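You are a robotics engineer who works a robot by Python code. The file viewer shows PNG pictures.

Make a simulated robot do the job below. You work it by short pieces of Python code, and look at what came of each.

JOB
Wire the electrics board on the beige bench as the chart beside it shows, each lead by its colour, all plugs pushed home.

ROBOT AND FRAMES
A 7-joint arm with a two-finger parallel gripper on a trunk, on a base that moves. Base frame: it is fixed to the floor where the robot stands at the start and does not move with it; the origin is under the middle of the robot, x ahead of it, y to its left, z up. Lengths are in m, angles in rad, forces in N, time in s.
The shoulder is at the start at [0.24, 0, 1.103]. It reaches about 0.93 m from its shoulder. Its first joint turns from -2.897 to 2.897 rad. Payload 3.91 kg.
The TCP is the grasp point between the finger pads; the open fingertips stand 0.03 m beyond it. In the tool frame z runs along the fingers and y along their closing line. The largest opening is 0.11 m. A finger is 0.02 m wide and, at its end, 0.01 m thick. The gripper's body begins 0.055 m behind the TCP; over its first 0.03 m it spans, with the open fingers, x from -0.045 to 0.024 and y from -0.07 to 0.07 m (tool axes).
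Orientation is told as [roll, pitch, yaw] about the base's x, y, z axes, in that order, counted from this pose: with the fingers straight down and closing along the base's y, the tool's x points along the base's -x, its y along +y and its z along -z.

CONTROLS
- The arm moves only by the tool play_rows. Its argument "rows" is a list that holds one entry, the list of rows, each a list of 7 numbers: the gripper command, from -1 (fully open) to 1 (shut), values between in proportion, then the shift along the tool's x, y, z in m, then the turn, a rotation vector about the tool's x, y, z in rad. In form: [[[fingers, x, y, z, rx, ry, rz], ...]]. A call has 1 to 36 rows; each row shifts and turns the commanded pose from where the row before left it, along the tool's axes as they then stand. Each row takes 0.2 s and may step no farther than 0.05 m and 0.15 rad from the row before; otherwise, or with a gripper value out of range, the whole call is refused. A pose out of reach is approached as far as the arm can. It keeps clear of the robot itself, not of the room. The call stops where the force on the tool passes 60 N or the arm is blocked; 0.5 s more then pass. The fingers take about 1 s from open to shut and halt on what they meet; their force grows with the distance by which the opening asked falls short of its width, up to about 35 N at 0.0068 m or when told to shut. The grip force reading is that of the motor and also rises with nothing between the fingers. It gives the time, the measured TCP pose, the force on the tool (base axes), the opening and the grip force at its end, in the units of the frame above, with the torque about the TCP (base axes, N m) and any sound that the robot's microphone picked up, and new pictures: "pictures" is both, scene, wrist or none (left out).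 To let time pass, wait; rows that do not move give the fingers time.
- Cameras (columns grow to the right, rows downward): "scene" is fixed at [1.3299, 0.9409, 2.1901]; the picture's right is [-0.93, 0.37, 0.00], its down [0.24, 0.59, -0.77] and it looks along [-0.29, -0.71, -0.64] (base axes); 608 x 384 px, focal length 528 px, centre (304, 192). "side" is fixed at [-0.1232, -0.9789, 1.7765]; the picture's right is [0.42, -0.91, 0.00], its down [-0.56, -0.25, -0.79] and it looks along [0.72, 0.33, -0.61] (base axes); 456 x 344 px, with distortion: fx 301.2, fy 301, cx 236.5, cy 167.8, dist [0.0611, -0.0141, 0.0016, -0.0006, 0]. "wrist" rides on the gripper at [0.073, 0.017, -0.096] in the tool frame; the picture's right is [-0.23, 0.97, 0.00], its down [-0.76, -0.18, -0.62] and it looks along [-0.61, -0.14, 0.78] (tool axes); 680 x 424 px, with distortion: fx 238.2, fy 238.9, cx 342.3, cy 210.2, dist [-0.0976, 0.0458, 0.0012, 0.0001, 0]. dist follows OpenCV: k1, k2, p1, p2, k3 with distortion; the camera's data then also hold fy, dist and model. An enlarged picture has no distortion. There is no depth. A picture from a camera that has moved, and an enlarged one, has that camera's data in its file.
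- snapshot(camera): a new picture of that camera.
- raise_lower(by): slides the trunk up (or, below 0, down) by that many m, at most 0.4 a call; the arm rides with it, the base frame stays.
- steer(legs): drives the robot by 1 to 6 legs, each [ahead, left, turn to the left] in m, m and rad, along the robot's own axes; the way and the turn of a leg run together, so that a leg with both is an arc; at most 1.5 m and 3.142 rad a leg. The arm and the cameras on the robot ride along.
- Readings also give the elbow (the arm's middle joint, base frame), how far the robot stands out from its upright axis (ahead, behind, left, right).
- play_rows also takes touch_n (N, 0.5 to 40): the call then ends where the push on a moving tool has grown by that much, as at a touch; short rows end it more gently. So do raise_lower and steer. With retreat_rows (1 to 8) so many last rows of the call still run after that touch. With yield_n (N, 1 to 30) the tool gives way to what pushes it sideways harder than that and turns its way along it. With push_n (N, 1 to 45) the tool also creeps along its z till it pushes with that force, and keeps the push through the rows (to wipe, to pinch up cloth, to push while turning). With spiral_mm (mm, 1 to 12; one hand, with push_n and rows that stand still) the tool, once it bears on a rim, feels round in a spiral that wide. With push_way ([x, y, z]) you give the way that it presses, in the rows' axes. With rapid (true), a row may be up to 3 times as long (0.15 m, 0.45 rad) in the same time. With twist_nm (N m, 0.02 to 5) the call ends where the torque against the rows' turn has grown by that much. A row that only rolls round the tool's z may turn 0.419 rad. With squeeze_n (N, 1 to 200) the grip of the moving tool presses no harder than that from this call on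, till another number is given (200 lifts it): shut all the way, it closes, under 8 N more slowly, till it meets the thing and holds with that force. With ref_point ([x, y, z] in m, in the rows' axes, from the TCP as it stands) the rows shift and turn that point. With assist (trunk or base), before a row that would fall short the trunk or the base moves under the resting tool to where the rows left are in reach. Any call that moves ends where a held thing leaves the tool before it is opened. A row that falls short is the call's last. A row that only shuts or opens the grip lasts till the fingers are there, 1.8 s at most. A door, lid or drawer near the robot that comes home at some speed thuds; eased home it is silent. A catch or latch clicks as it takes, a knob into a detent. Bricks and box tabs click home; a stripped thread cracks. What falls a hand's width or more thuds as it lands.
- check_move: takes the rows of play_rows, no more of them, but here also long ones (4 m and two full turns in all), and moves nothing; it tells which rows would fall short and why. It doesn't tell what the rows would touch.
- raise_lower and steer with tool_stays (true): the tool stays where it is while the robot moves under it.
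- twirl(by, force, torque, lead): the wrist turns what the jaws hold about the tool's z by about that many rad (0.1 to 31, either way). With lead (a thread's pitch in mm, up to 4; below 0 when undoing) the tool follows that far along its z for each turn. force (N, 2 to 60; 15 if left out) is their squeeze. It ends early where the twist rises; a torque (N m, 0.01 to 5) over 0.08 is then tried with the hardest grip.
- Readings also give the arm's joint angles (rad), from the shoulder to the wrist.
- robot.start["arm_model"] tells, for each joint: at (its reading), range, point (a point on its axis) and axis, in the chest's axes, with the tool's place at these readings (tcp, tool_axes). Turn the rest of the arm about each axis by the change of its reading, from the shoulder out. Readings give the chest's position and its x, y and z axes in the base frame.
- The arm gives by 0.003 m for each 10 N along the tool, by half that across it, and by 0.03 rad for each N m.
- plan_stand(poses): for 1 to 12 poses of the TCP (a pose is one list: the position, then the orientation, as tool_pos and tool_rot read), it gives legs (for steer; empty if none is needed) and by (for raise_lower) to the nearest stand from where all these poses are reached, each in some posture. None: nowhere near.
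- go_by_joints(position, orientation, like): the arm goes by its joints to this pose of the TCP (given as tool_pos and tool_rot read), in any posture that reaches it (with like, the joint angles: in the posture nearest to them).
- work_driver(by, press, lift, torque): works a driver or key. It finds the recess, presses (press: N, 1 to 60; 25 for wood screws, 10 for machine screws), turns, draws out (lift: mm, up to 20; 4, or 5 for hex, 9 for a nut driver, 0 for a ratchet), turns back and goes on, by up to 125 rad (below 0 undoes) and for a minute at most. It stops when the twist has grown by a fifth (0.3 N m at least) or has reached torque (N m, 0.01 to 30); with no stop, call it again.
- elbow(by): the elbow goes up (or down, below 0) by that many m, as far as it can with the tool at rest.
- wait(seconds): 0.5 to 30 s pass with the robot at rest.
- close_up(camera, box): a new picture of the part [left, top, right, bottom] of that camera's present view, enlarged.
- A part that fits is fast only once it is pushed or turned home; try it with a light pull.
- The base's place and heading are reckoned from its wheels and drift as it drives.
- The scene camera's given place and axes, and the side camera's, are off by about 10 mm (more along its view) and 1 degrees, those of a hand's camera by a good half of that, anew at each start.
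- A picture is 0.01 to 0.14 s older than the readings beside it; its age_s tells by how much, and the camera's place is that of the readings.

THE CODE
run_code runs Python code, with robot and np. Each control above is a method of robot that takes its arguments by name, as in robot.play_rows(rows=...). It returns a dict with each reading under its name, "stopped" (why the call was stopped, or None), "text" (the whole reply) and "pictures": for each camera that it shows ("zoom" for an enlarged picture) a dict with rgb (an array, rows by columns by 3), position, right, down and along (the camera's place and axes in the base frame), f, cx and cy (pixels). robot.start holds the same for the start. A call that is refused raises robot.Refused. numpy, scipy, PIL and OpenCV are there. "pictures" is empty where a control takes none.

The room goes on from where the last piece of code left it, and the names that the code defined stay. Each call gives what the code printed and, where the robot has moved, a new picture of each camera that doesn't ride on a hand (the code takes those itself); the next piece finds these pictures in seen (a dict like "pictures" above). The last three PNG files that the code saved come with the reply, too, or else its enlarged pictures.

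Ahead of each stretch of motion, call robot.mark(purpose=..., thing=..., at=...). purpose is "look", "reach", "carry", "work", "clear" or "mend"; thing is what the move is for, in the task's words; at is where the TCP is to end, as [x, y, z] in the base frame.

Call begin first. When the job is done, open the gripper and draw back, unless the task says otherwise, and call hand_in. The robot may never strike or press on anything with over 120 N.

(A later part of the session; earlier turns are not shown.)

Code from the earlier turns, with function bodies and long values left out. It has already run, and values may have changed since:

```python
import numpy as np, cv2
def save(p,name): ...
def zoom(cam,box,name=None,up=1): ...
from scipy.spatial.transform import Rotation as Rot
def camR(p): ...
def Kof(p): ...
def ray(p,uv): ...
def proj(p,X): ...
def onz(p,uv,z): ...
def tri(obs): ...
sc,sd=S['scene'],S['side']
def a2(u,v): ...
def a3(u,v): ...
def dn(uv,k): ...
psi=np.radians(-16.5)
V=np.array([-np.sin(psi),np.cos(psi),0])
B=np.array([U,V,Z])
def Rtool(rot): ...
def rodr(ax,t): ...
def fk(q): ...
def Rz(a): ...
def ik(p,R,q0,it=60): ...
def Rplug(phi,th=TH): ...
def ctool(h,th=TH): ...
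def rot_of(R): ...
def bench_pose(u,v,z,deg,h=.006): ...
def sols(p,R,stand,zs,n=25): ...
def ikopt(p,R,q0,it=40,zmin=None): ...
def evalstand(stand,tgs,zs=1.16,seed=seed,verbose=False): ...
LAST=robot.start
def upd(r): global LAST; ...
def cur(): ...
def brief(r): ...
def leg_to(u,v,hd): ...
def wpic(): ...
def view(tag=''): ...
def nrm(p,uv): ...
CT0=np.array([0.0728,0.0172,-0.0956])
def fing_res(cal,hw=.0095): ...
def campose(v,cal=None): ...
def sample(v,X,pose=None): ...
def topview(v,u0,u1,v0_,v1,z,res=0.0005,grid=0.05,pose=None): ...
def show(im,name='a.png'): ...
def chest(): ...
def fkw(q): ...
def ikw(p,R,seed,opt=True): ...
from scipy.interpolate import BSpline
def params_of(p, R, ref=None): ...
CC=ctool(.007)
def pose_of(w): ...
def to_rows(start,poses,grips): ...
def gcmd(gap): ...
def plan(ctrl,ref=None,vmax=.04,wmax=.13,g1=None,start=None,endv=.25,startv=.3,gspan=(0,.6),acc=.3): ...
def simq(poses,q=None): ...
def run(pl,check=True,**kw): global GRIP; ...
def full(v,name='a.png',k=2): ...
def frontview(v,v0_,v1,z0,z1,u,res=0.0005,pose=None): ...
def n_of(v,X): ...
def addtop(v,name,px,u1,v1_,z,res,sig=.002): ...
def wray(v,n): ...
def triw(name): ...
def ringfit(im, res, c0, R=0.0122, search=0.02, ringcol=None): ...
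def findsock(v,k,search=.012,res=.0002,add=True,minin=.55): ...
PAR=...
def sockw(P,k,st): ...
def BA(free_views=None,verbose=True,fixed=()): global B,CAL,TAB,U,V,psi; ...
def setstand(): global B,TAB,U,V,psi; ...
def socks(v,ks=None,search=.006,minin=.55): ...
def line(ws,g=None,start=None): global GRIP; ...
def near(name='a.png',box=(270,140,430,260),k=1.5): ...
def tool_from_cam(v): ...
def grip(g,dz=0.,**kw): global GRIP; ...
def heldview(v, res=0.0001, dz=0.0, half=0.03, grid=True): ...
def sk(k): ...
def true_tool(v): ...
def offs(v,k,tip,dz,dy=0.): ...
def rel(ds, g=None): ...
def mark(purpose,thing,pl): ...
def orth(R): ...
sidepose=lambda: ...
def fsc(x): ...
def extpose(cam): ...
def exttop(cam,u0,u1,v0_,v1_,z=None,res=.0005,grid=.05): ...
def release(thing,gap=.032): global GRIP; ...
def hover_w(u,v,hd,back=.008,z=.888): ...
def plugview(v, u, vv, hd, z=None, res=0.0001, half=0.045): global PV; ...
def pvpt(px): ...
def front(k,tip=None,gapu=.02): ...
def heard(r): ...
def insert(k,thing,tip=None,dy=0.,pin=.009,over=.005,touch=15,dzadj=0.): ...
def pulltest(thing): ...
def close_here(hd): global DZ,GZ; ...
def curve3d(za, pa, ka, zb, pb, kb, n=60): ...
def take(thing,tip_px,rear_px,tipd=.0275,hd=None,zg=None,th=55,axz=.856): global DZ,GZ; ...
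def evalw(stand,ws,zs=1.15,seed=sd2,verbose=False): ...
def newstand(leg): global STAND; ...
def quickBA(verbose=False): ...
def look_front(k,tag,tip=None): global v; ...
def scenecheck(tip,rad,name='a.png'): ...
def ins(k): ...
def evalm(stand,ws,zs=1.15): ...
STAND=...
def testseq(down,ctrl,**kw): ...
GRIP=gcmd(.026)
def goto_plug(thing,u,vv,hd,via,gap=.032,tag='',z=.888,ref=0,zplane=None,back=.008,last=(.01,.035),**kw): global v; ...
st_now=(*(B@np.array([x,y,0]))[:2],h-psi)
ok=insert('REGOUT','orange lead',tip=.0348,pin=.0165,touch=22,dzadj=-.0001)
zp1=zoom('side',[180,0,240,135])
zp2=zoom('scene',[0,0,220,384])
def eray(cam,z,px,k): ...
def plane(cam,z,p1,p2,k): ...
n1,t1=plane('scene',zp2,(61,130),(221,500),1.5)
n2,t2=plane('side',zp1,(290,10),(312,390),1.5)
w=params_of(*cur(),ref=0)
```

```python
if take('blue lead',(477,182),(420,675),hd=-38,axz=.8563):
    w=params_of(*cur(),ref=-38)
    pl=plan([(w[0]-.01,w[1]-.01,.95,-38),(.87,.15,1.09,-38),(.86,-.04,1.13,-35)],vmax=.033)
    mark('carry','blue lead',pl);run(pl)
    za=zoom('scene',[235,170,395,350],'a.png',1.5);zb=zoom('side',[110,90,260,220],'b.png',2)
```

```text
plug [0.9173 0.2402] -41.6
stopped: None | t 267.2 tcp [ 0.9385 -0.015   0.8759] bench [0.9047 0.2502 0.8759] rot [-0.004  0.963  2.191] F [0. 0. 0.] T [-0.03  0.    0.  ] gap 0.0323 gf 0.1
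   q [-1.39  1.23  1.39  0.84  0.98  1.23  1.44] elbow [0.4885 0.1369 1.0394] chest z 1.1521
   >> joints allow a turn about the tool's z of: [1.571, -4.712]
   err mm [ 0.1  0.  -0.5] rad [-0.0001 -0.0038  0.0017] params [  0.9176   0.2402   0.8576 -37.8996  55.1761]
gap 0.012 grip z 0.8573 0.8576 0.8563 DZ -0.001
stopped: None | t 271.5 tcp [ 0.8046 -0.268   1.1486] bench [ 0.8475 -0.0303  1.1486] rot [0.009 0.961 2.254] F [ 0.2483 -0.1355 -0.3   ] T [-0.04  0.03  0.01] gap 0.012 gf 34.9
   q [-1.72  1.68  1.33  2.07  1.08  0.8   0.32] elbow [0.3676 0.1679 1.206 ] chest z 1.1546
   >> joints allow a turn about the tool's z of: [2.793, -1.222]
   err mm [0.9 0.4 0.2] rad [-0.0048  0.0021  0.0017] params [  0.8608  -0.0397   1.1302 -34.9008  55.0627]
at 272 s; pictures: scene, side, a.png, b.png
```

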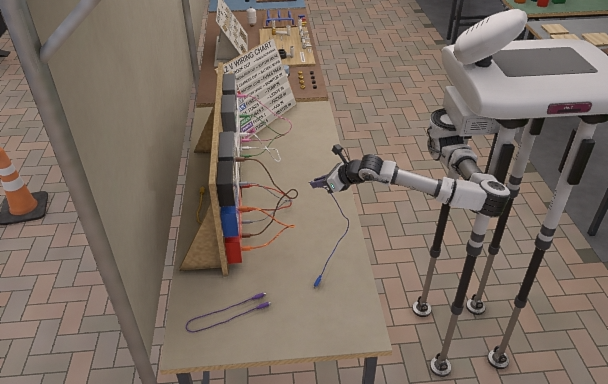

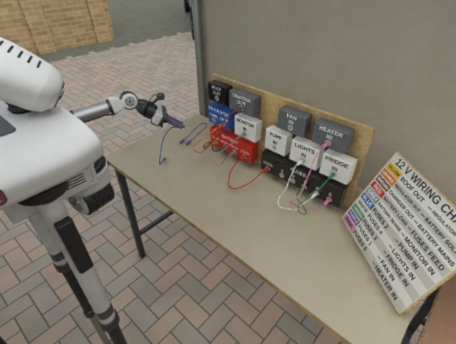

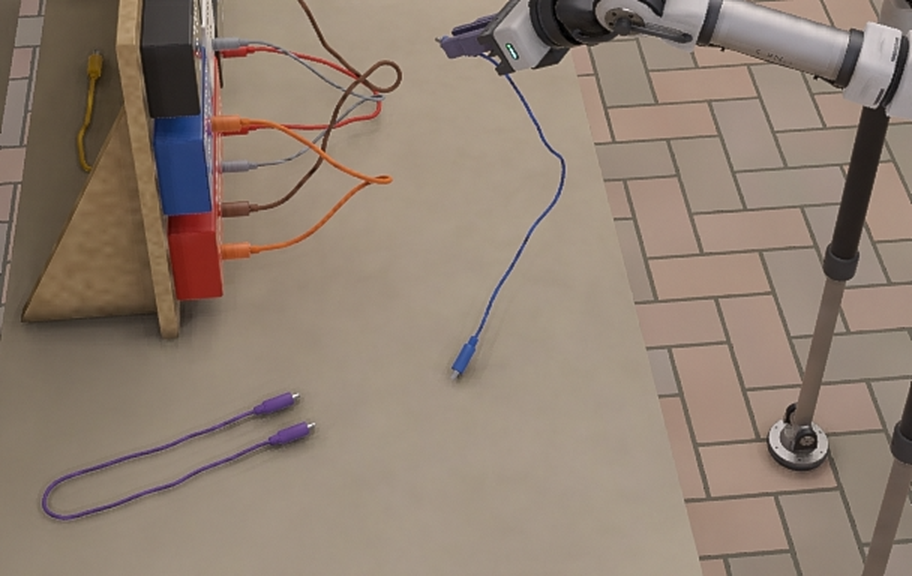

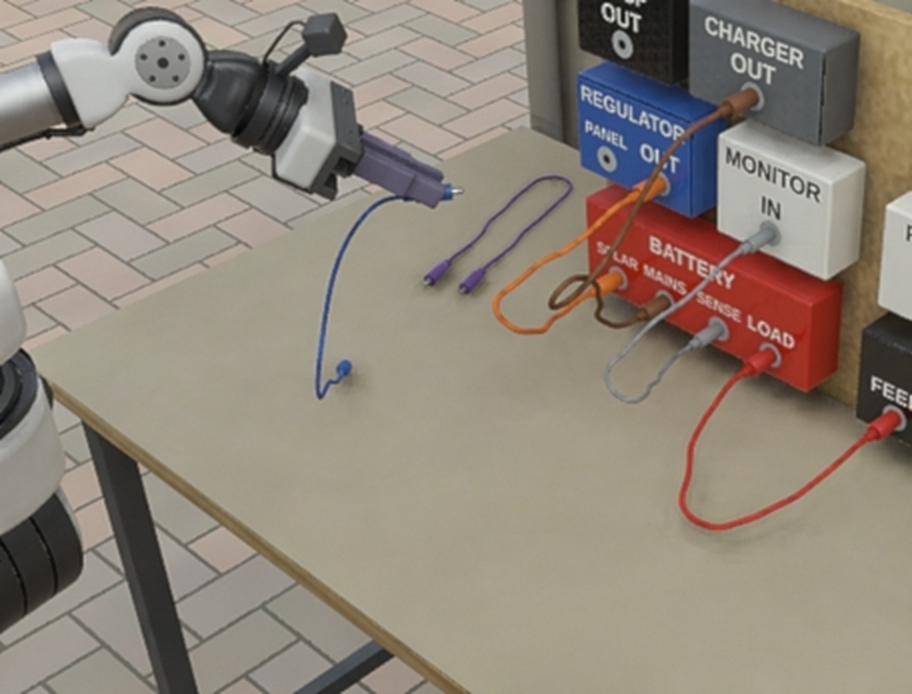

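```python
robot.mark(purpose='carry',thing='blue lead',at=[float(x) for x in cur()[0]-V*.38])
newstand(leg_to(.155,-.57,0))
v=view('A3');socks(v,search=.015);quickBA();print(PAR['st%d'%STAND]);full(v,'c.png',1.5)
za=zoom('scene',[232,100,372,250],'a.png',1.5);zb=zoom('side',[235,140,345,240],'b.png',2)
```

```text
stopped: None | t 275.3 tcp [ 0.7031 -0.6326  1.1491] bench [ 0.8529 -0.4087  1.1491] rot [0.011 0.963 2.259] F [ 0.1128 -0.3838 -1.1   ] T [-0.04 -0.03  0.  ] gap 0.012 gf 34.9
   q [-1.72  1.68  1.33  2.07  1.08  0.8   0.32] elbow [ 0.374  -0.2132  1.2016] chest z 1.1542
stand 4 [ 0.1548 -0.5779] 0.007836018714039994
REGOUT d mm [-3.9  0.9] r 0.0126 q 0.68 | MONITOR d mm [-3.6  0.8] r 0.0125 q 0.82 | SOLAR d mm [-4.   1.2] r 0.0127 q 0.76 | MAINS d mm [-4.   1.3] r 0.0128 q 0.71 | SENSE d mm [-3.9  1.1] r 0.0127 q 0.81 | LOAD d mm [-3.7  1.1] r 0.0128 q 0.76 | PUMP d mm [-3.4  0.8] r 0.0125 q 1.0 | LIGHTS d mm [-3.1  0.5] r 0.0126 q 0.76 | FEED d mm [-3.2  0.7] r 0.0128 q 0.76 | F1 d mm [-3.2  0.7] r 0.0128 q 1.0 | F2 d mm [-3.3  0.7] r 0.0127 q 1.0 | F3 d mm [-3.5  0.7] r 0.013 q 0.64 | F4 d mm [-3.2  0.5] r 0.0127 q 0.82 | F5 d mm [-3.1  0.5] r 0.0127 q 0.81 | 
[-0.2869  1.1216  0.0022]
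at 275 s; pictures: scene, side, c.png, a.png, b.png
```

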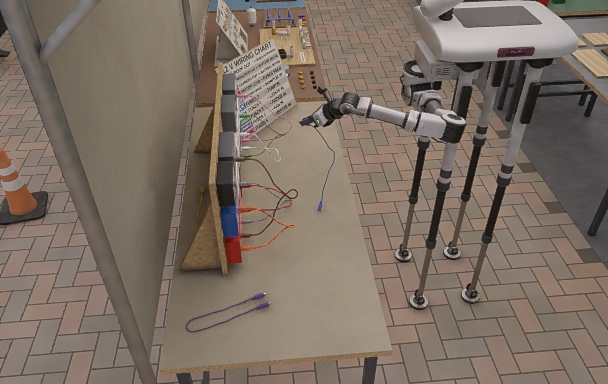

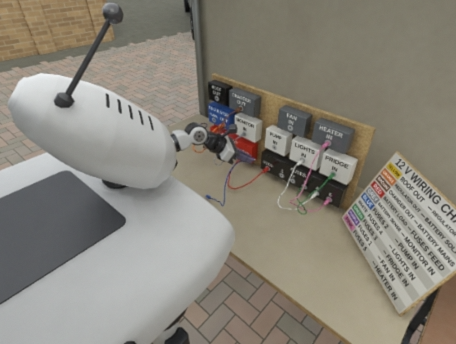

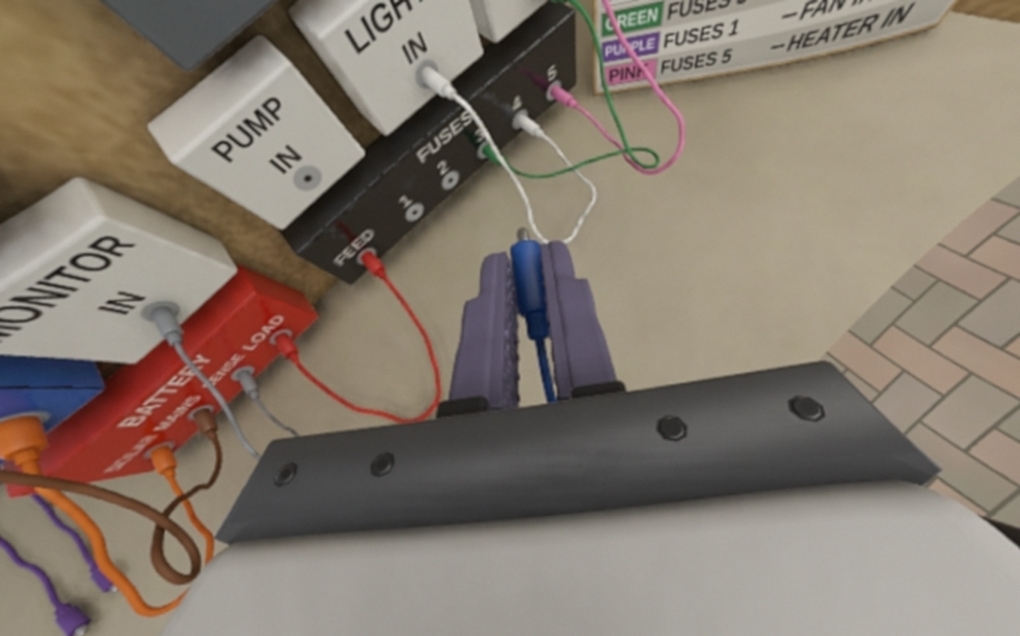

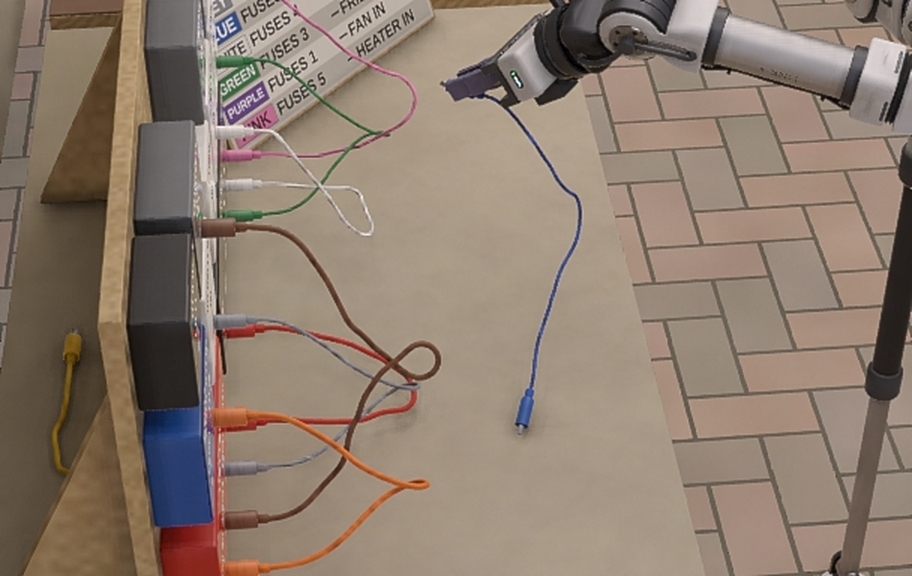

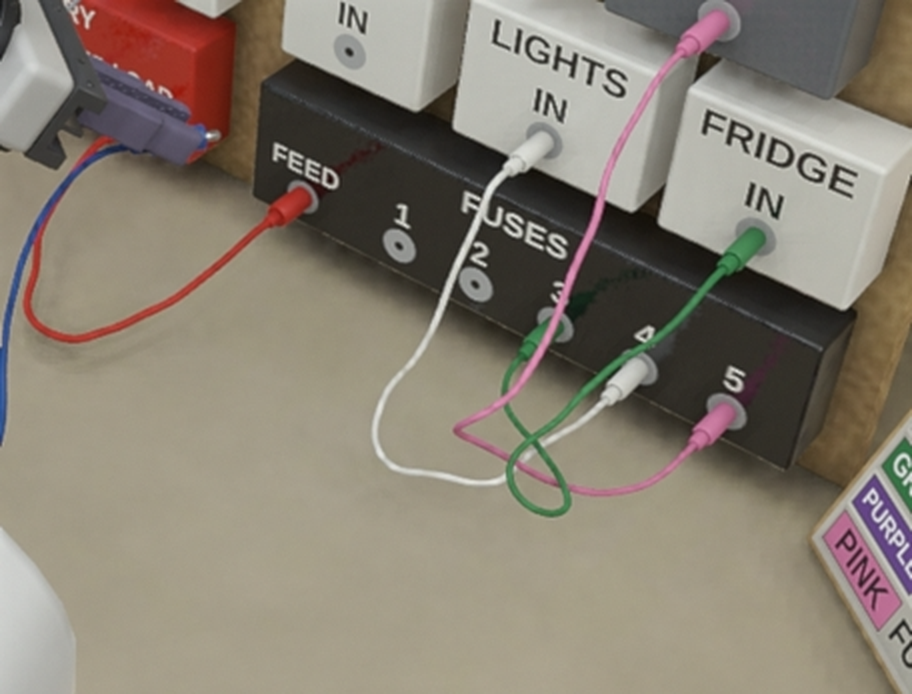

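```python
def fill(w): w=list(w);return w+[55,0][len(w)-4:]
def pose_of(w):
    w=fill(w);ph=psi+np.radians(w[3]);R=rodr(np.array([np.cos(ph),np.sin(ph),0]),-np.radians(w[5]))@Rplug(ph,np.radians(w[4]))
    return B.T@np.array(w[:3])-R@CC,R
def params_of(p,R,ref=None):
    y=R[:,1];hd=np.degrees(np.arctan2(y[0],-y[1])-psi)
    if ref is not None: hd=ref+(hd-ref+180)%360-180
    a=np.array([np.cos(np.radians(hd)+psi),np.sin(np.radians(hd)+psi),0]);ro=np.arcsin(y[2]);R2=rodr(a,ro)@R
    return np.r_[B@(p+R@CC),hd,np.degrees(np.arctan2(R2[:,2]@a,-R2[2,2])),np.degrees(ro)]
def plan(ctrl,ref=None,vmax=.04,wmax=.13,g1=None,start=None,endv=.25,startv=.3,gspan=(0,.6),acc=.3):
    start=start or cur(); w0_=params_of(*start,ref=ctrl[0][3] if ref is None else ref)
    C=np.array([w0_]+[fill(c) for c in ctrl],float);k=min(3,len(C)-1)
    kn=np.r_[np.zeros(k),np.linspace(0,1,len(C)-k+1),np.ones(k)];sp=BSpline(kn,C,k)
    ss=np.linspace(0,1,400);W=sp(ss);PS=[pose_of(w) for w in W]
    Pp=np.array([x[0] for x in PS]);RR=Rot.from_matrix(np.array([x[1] for x in PS]))
    dl=np.maximum(np.linalg.norm(np.diff(Pp,axis=0),axis=1)/vmax,(RR[:-1].inv()*RR[1:]).magnitude()/wmax)+1e-9
    L=np.r_[0,np.cumsum(dl)];mid=(L[1:]+L[:-1])/2
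    vel=np.minimum(1,np.minimum(np.sqrt(startv**2+2*acc*mid),np.sqrt(endv**2+2*acc*(L[-1]-mid))))
    T=np.r_[0,np.cumsum(dl/vel)];n=max(1,int(np.ceil(T[-1])))
    si=np.interp(np.arange(1,n+1)*T[-1]/n,T,ss);poses=[pose_of(sp(s)) for s in si]
    g1=GRIP if g1 is None else g1
    fr=np.clip((np.arange(1,n+1)/n-gspan[0])/(gspan[1]-gspan[0]),0,1)
    return dict(rows=to_rows(start,poses,GRIP+(g1-GRIP)*fr),poses=poses,g=g1,W=sp(si))
def line(ws,g=None,start=None):
    start=start or cur();poses=[pose_of(w) for w in ws];g=GRIP if g is None else g
    return dict(rows=to_rows(start,poses,[g]*len(poses)),poses=poses,g=g,W=np.array([fill(w) for w in ws]))
tw=(1,-.4,1,20,50,15);print(params_of(*pose_of(tw),ref=0),B@(pose_of(tw)[1]@CT0+pose_of(tw)[0]))
f=front('F2')+(55,15)
pl=plan([(.93,-.44,1.08,-20,55,5),(1.0,-.44,.96,-3,55,13),(1.04,f[1]+.008,f[2]+.008,0,55,15),f],vmax=.033)
print(np.round(simq(pl['poses']),2)[::3])
mark('carry','blue lead',pl)
if run(pl) is not None:
    look_front('F2','F2 front');scenecheck(.0275,.007,'b.png');show(exttop('scene',.68,1.14,-.65,-.05,res=.0008),'c.png')
```

```text
[ 1.  -0.4  1.  20.  50.  15. ] [ 0.955  -0.3963  1.1368]
[[-1.7   1.7   1.36  2.07  1.13  0.74  0.25  0.  ]
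 [-1.55  1.89  1.64  2.07  1.46  0.4  -0.3   0.  ]
 [-1.36  1.75  1.78  1.99  2.15  0.44 -1.04  0.  ]
 [-1.2   1.5   1.77  1.82  2.41  0.58 -1.2   0.  ]]
stopped: None | t 278.1 tcp [ 0.8794 -0.7517  0.9271] bench [ 1.0562 -0.4721  0.9271] rot [ 0.432  0.908 -3.074] F [ 0.7846 -0.1856 -0.2   ] T [ 0.02  0.02 -0.03] gap 0.012 gf 35.5
   q [-1.13  1.41  1.72  1.72  2.39  0.62 -1.11] elbow [ 0.5753 -0.269   1.0891] chest z 1.153
   >> joints allow a turn about the tool's z of: [5.061, -2.793]
   err mm [-1.6 -0.2 -0.2] rad [0.0012 0.0056 0.0044] params [ 1.0724 -0.4768  0.9092  0.3386 54.6679 14.9294]
cam params [ 1.0733 -0.4748  0.9082  0.2363 54.6563 14.8779]
FEED d mm [ 1.  -0.3] r 0.0126 q 0.78 | F1 d mm [ 1.3 -0.2] r 0.0126 q 1.0 | F2 d mm [ 1.6 -0.1] r 0.0126 q 1.0 | F3 d mm [2.  0.1] r 0.0126 q 0.81 | F4 d mm [2.5 0.2] r 0.0125 q 0.82 | F5 d mm [3.1 0.4] r 0.0125 q 0.69 | 
socket - tip (u,v,z) mm [21.3 -0.4  0.8] axis [ 1.      0.0008 -0.0053]
px per mm 8.683928772165993
at 278 s; pictures: scene, side, a.png, b.png, c.png
```

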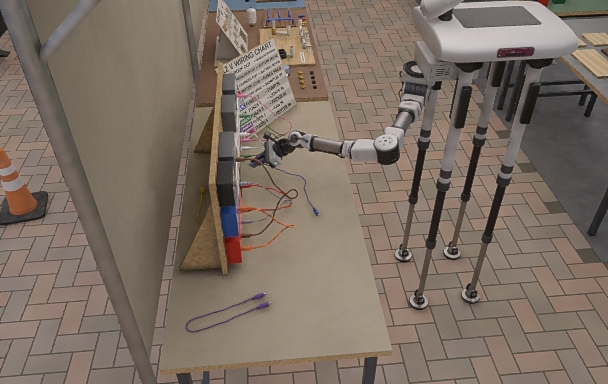

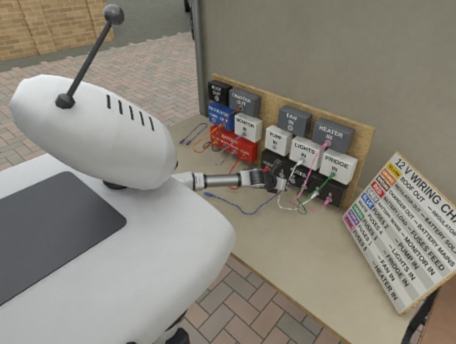

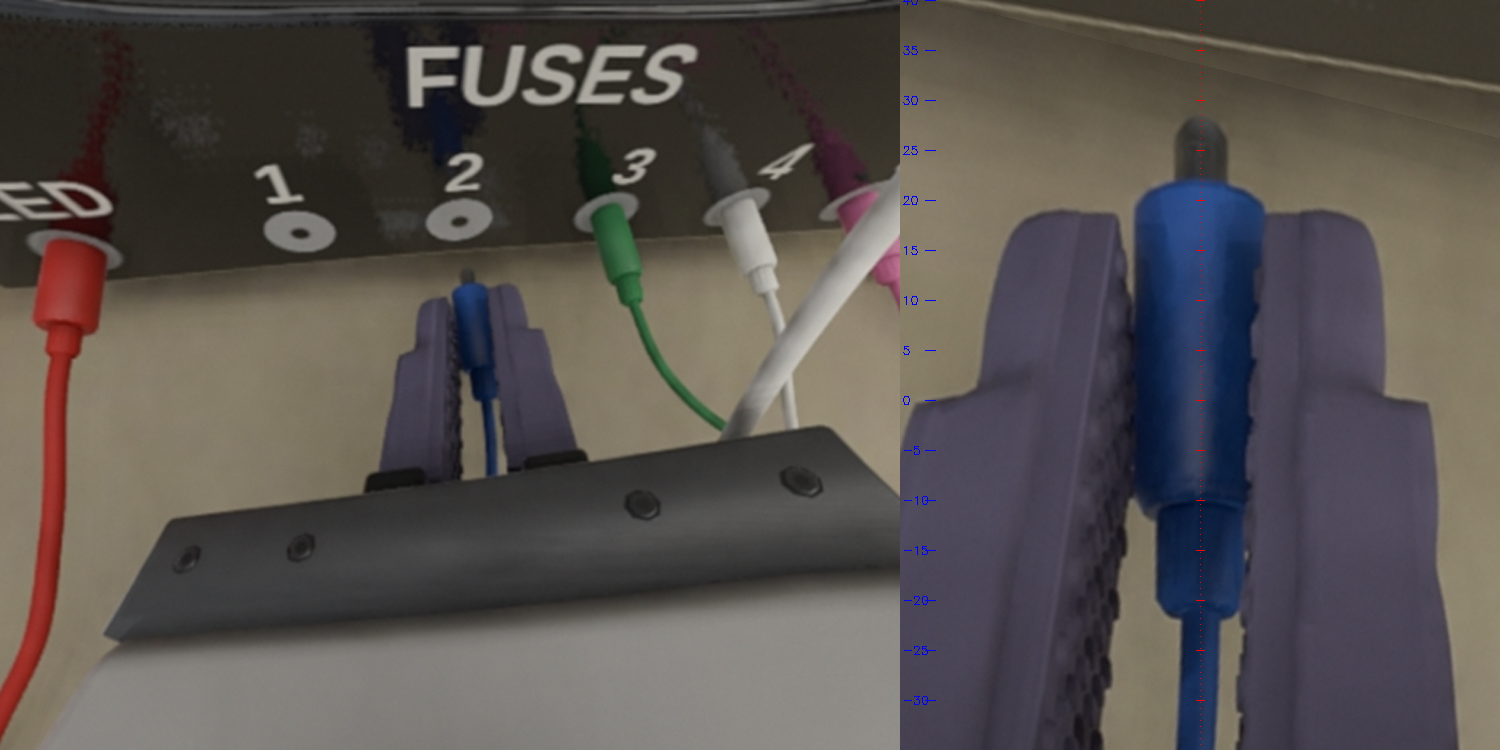

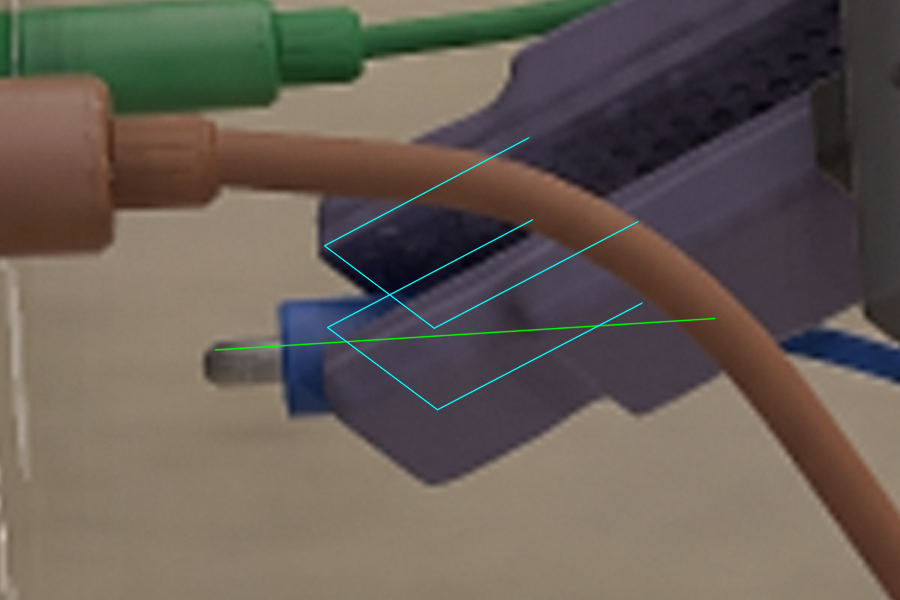

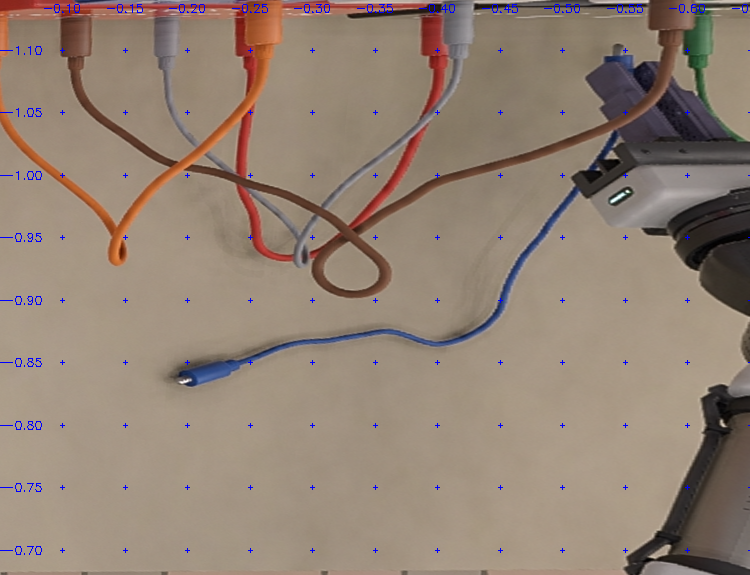

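```python
ok=insert('F2','blue lead',tip=.0282,dzadj=-.0002);print(ok)
near('a.png',k=1)
show(exttop('scene',.72,1.0,-.5,-.1,res=.0005),'b.png')
```

```text
socket - tip (u,v,z) mm [20.6 -0.4  0.8] axis [ 1.      0.0008 -0.0053]
stopped: None | t 280.8 tcp [ 0.9096 -0.7597  0.9282] bench [ 1.0867 -0.4728  0.9282] rot [ 0.424  0.903 -3.078] F [-12.0078   2.2075  -0.4   ] T [0.09 0.16 0.03] gap 0.012 gf 35.3
   q [-1.04  1.43  1.72  1.59  2.32  0.58 -1.06] elbow [ 0.6032 -0.2847  1.1003] chest z 1.1562
   >> joints allow a turn about the tool's z of: [5.061, -2.793]
   >> heard: snap
   err mm [-3.4  1.2  0.5] rad [0.0029 0.0064 0.0023] params 
depth mm 10.6 of 9.0 ['heard: snap']
pull: F [ 2.4387  1.4558 -0.43  ] moved mm -0.2 [] None
True
at 282 s; pictures: scene, side, a.png, b.png
```

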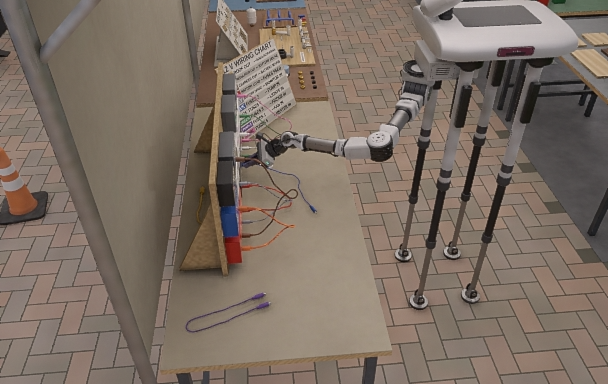

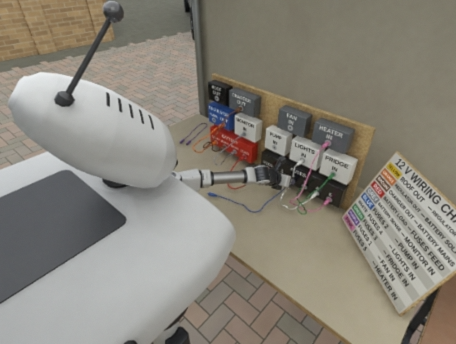

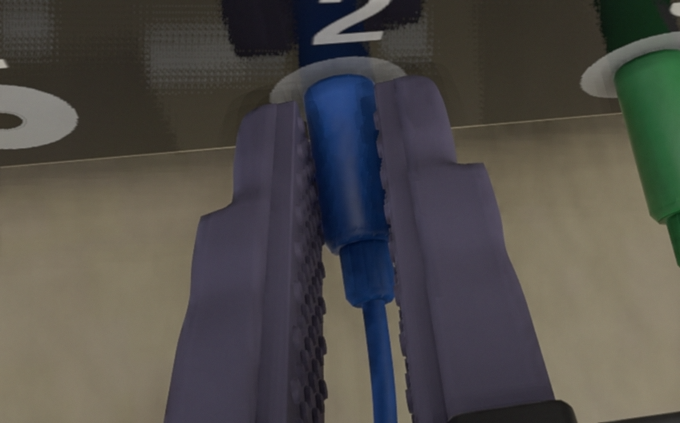

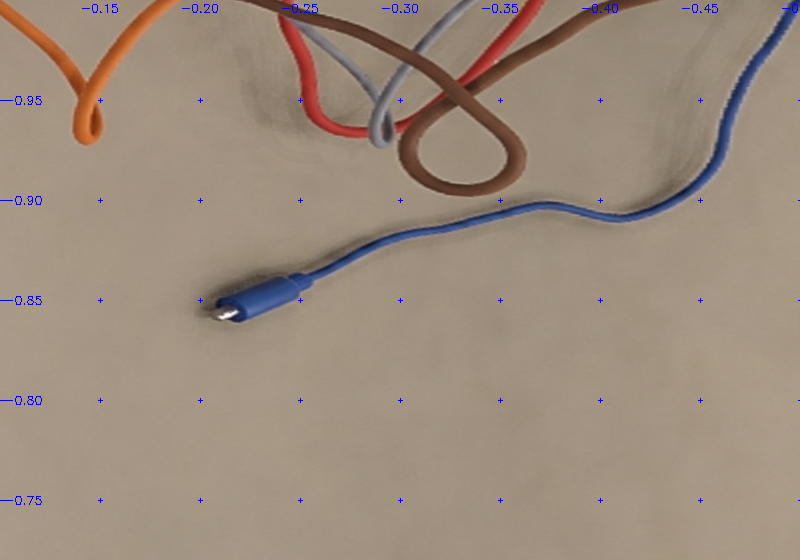

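```python
release('blue lead',.03)
w=params_of(*cur(),ref=0)
goto_plug('blue lead',.852,-.234,103,[(w[0]-.06,w[1]+.015,w[2]+.04,0,55,15),(.93,-.41,1.0,25,55,5),(.84,-.30,.98,85)],gap=.034,tag='blue2 hover',last=(.01,.035))
```

```text
released: gap 0.03 F [-0.9366  0.3504  0.6   ] []
18 rows; sim end [-1.1   1.52  1.86  1.65  2.33  1.97 -2.31  0.  ]
stopped: None | t 286.9 tcp [ 0.748  -0.4909  0.9067] bench [ 0.856  -0.2604  0.9067] rot [-0.001  0.961 -1.631] F [ 0.2253 -0.7676  0.4   ] T [-0.01 -0.02 -0.01] gap 0.0339 gf 0.0
   q [-1.02  1.72  2.06  1.66  2.09  1.81 -2.45] elbow [ 0.6059 -0.2837  1.1923] chest z 1.155
   >> joints allow a turn about the tool's z of: [5.585, -0.698]
   err mm [-1.5 -2.7  0.3] rad [ 0.0009  0.0008 -0.0008] params [  0.8523  -0.2445   0.8883 102.9555  55.0613  -0.0328]
at 287 s; pictures: scene, side, a.png
```

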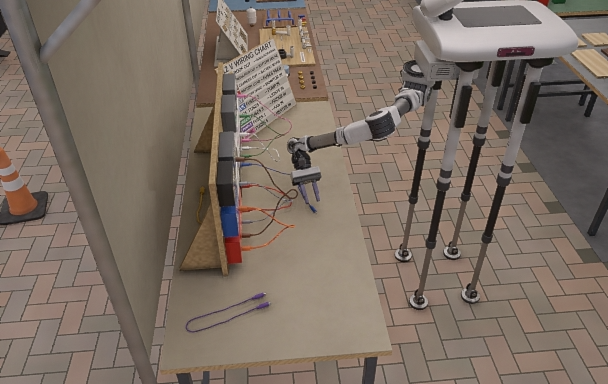

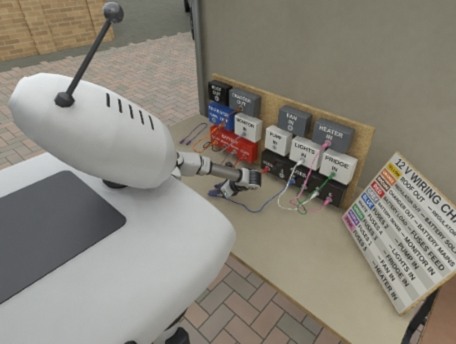

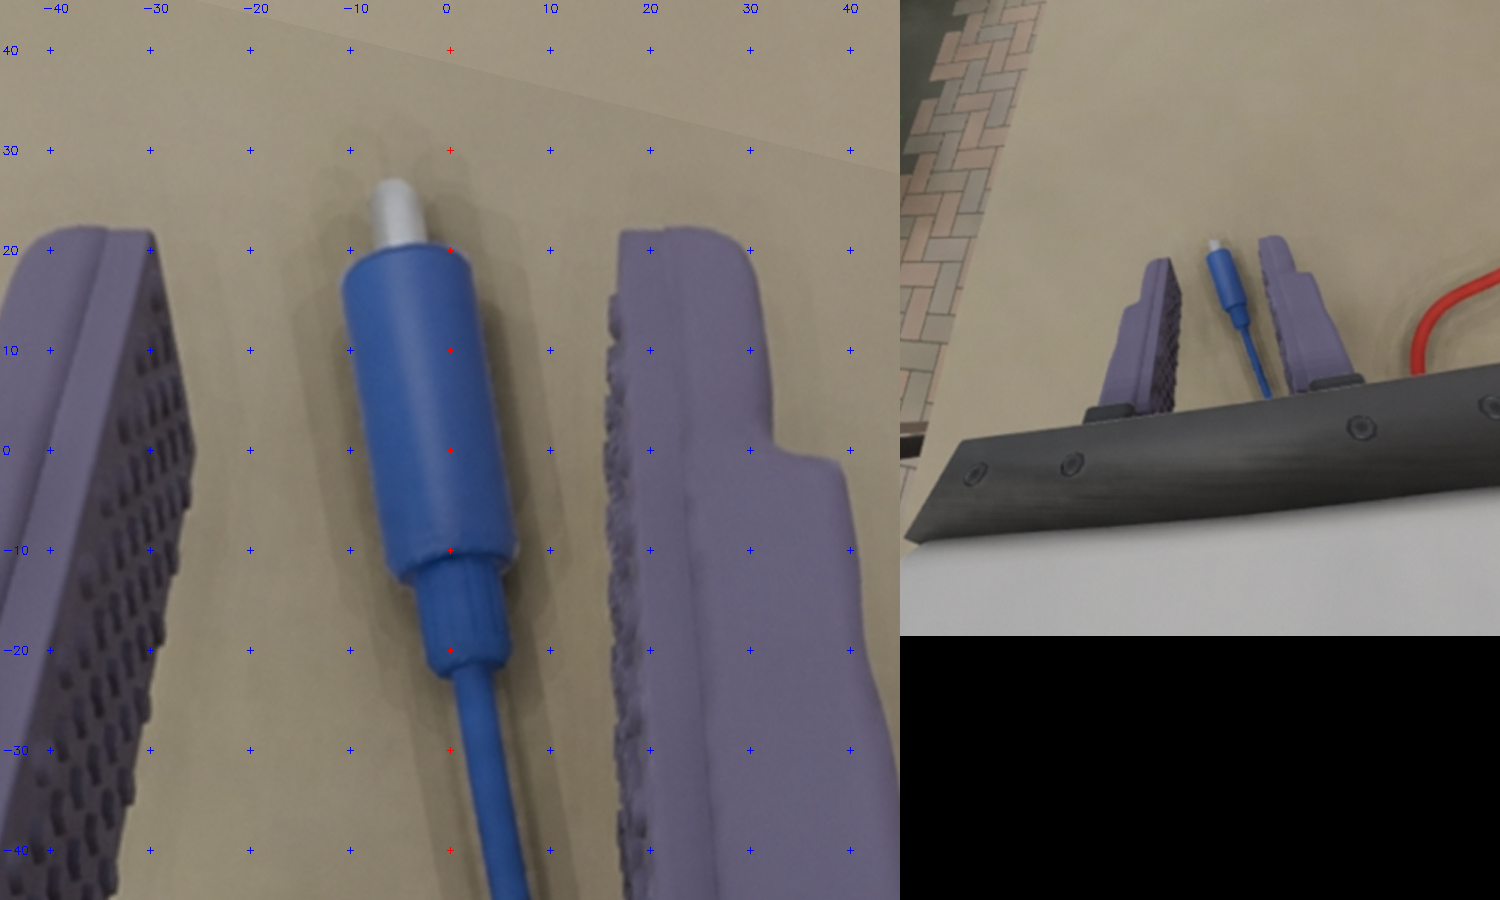

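```python
ok=take('blue lead',(393,178),(472,668),hd=104,axz=.8563);print(ok)
show(cv2.resize(wpic()['rgb'],(1360,848),interpolation=cv2.INTER_CUBIC))
```

```text
plug [ 0.8507 -0.2342] 112.2
stopped: None | t 288.9 tcp [ 0.7511 -0.4809  0.8771] bench [ 0.8561 -0.2499  0.8771] rot [-0.002  0.959 -1.615] F [ 0.316  -0.0115  0.3   ] T [-0.01  0.    0.03] gap 0.0339 gf 0.2
   q [-1.01  1.67  2.1   1.6   2.12  1.78 -2.45] elbow [ 0.609  -0.2825  1.1709] chest z 1.155
   >> joints allow a turn about the tool's z of: [5.585, -0.698]
   err mm [1.5 0.2 0.7] rad [-0.0012  0.0009 -0.0014] params [  0.8522  -0.2341   0.8587 103.9191  54.9467  -0.0658]
gap 0.0124 grip z 0.8585 0.8587 0.8588 DZ -0.0022
True
at 290 s; pictures: scene, side, a.png
```

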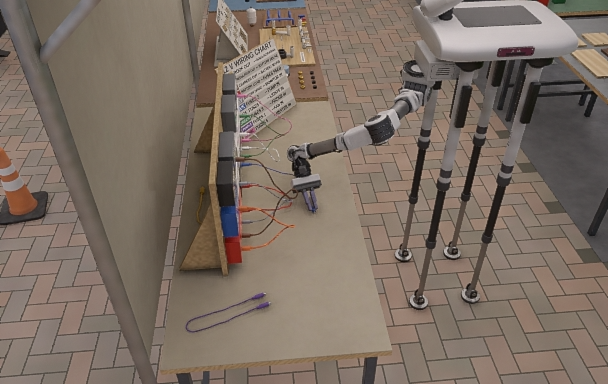

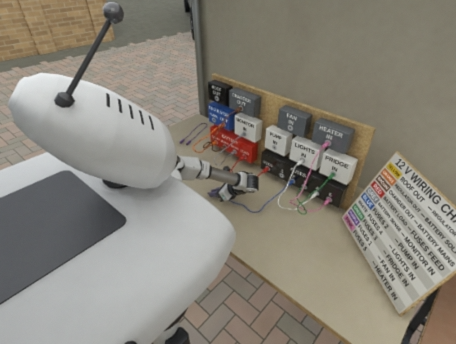

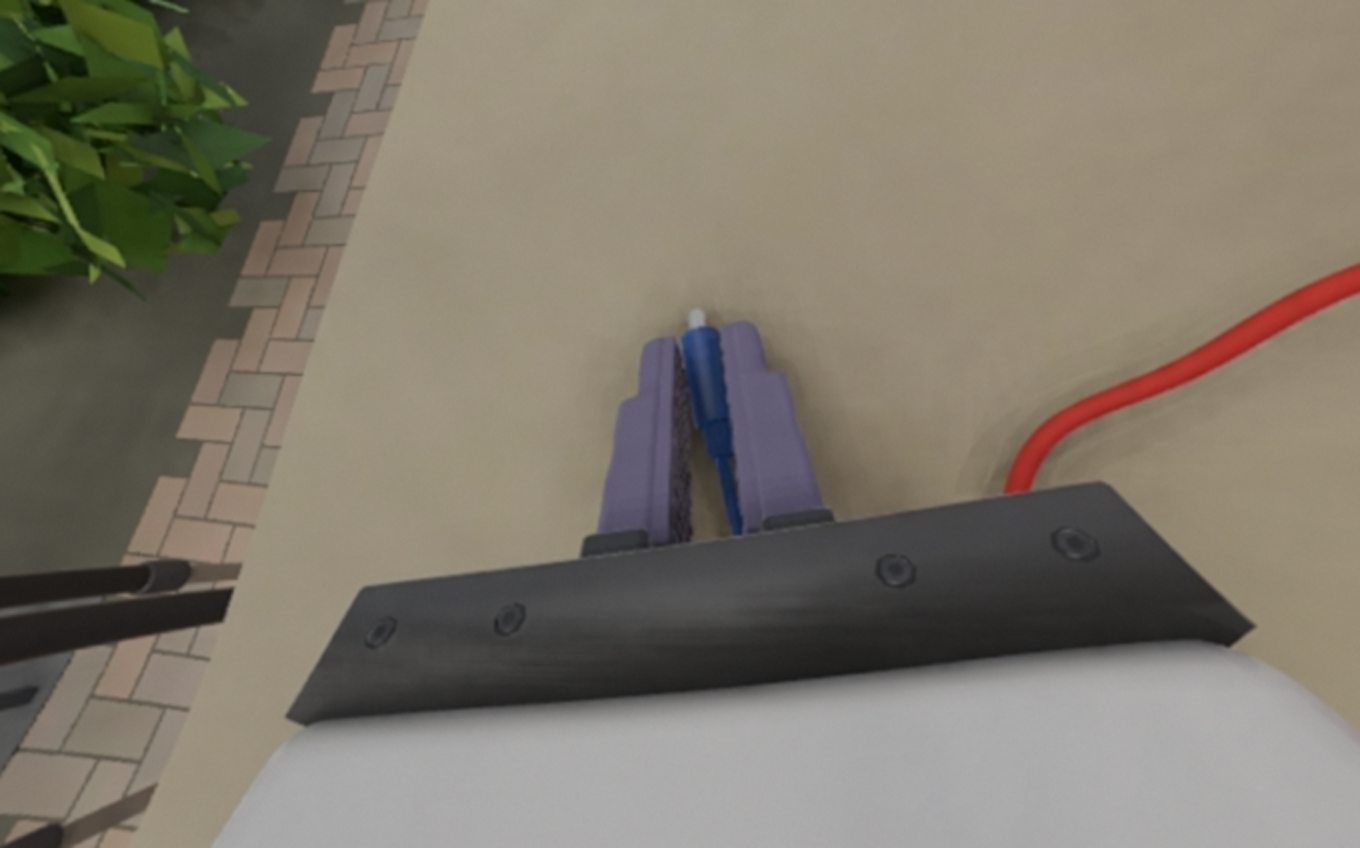

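```python
f=front('PUMP');print(f)
pl=plan([(0.853,-0.24,0.91,104),(0.86,-0.26,0.97,92),(0.92,-0.35,1.06,40),(1.02,f[1],f[2],0),f],ref=100)
q=simq(pl['poses']);print(len(q));print(np.round(q[::3],2))
mark('carry','blue lead',pl);r=run(pl)
if r is not None: look_front('PUMP','pump')
```

```text
(np.float64(1.073811238741206), np.float64(-0.3624607759719251), np.float64(1.0404244432362137), 0)
18
[[-1.02  1.69  2.07  1.63  2.1   1.79 -2.45  0.  ]
 [-1.09  1.87  1.97  1.85  2.1   1.75 -2.31  0.  ]
 [-1.17  1.99  1.88  2.03  2.19  1.56 -2.12  0.  ]
 [-1.27  2.04  1.81  2.11  2.28  1.29 -1.9   0.  ]
 [-1.34  2.03  1.79  2.06  2.33  0.92 -1.62  0.  ]
 [-1.25  2.03  1.9   1.82  2.15  0.46 -1.21  0.  ]]
stopped: None | t 293.7 tcp [ 0.9159 -0.6428  1.0569] bench [ 1.0599 -0.3588  1.0569] rot [0.001 0.957 2.866] F [ 0.1523 -0.1637 -0.3   ] T [0.03 0.   0.  ] gap 0.0122 gf 34.6
   q [-1.2   1.85  1.78  1.64  1.96  0.52 -0.82] elbow [ 0.5502 -0.2627  1.2438] chest z 1.154
   >> joints allow a turn about the tool's z of: [4.189, -3.316]
   err mm [ 2.3  3.6 -1.9] rad [-0.0006  0.0029  0.0091] params [ 1.0761 -0.3587  1.0385  0.5209 54.8321  0.033 ]
cam params [ 1.0759 -0.3583  1.0373  0.4638 54.6712  0.1637]
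MONITOR d mm [ 1.1 -1.4] r 0.0127 q 0.82 | SOLAR d mm [ 2.5 -3.6] r 0.0133 q 0.44 | MAINS d mm [ 2.4 -3. ] r 0.0127 q 0.6 | SENSE d mm [ 1.4 -2.5] r 0.0127 q 0.75 | LOAD d mm [ 0.7 -2. ] r 0.0128 q 0.67 | PUMP d mm [ 0.1 -0.5] r 0.0126 q 1.0 | LIGHTS d mm [0.2 0. ] r 0.0125 q 0.79 | FEED d mm [-1.3  4.6] r 0.0121 q 0.29 | F1 d mm [-0.2 -0.9] r 0.0127 q 1.0 | F2 d mm [-0.2 -0.4] r 0.0127 q 0.79 | F3 d mm [-0. -0.] r 0.0126 q 0.76 | F4 d mm [0.1 0.3] r 0.0126 q 0.75 | F5 d mm [1.  0.9] r 0.0127 q 0.56 | 
socket - tip (u,v,z) mm [17.8 -4.4  2.9] axis [ 1.      0.0064 -0.0052]
at 294 s; pictures: scene, side, a.png
```

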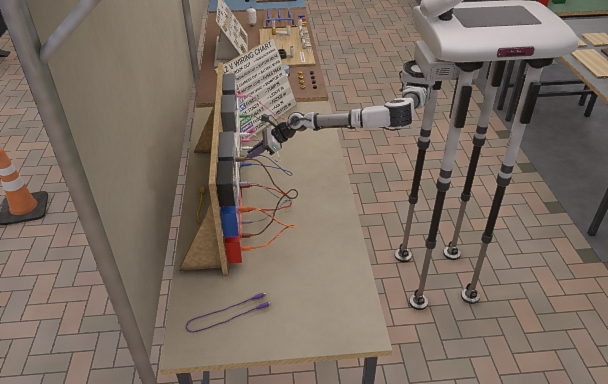

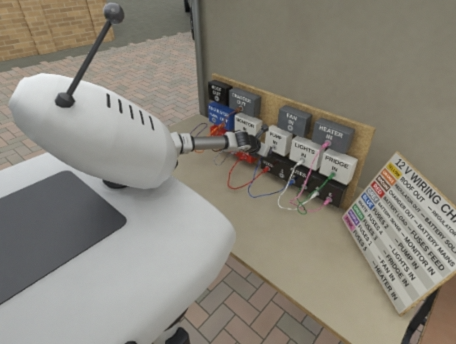

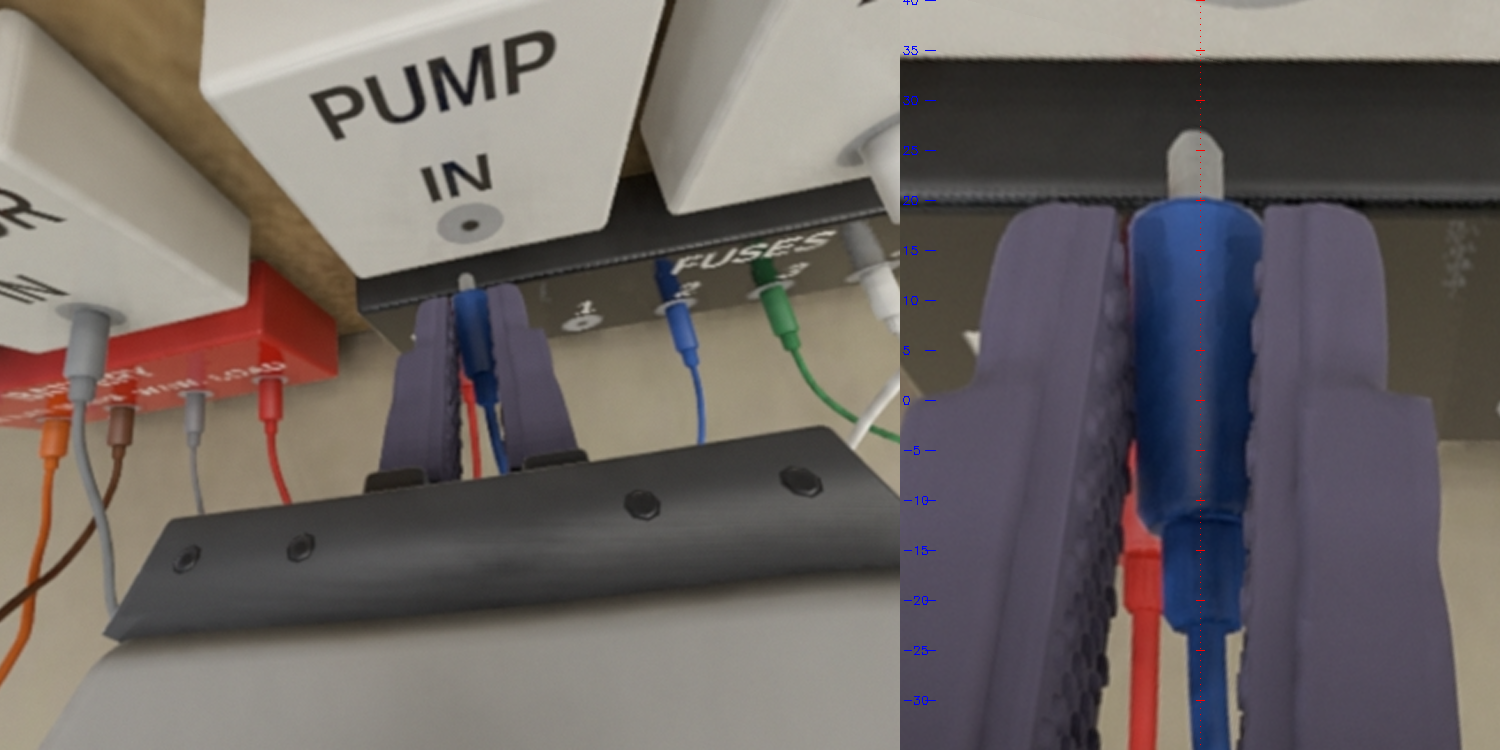

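```python
ok=insert('PUMP','blue lead',tip=.027,dy=0.0002);print(ok)
show(cv2.resize(wpic()['rgb'],(1360,848),interpolation=cv2.INTER_CUBIC))
```

```text
socket - tip (u,v,z) mm [18.3 -4.2  2.9] axis [ 1.      0.0064 -0.0052]
stopped: None | t 296.5 tcp [ 0.9401 -0.6548  1.0616] bench [ 1.0862 -0.3643  1.0616] rot [0.005 0.946 2.864] F [-9.0965  0.4628 -1.5   ] T [0.05 0.24 0.03] gap 0.0122 gf 34.9
   q [-1.12  1.84  1.79  1.53  1.87  0.53 -0.73] elbow [ 0.5768 -0.2739  1.2419] chest z 1.1534
   >> joints allow a turn about the tool's z of: [4.014, -3.316]
   >> heard: snap
   err mm [-5.7 -0.5  1.8] rad [-0.0024  0.011  -0.0053] params 
depth mm 8.3 of 9.0 ['heard: snap']
pull: F [ 2.1593  1.4866 -2.65  ] moved mm -0.1 [] None
True
at 298 s; pictures: scene, side, a.png
```

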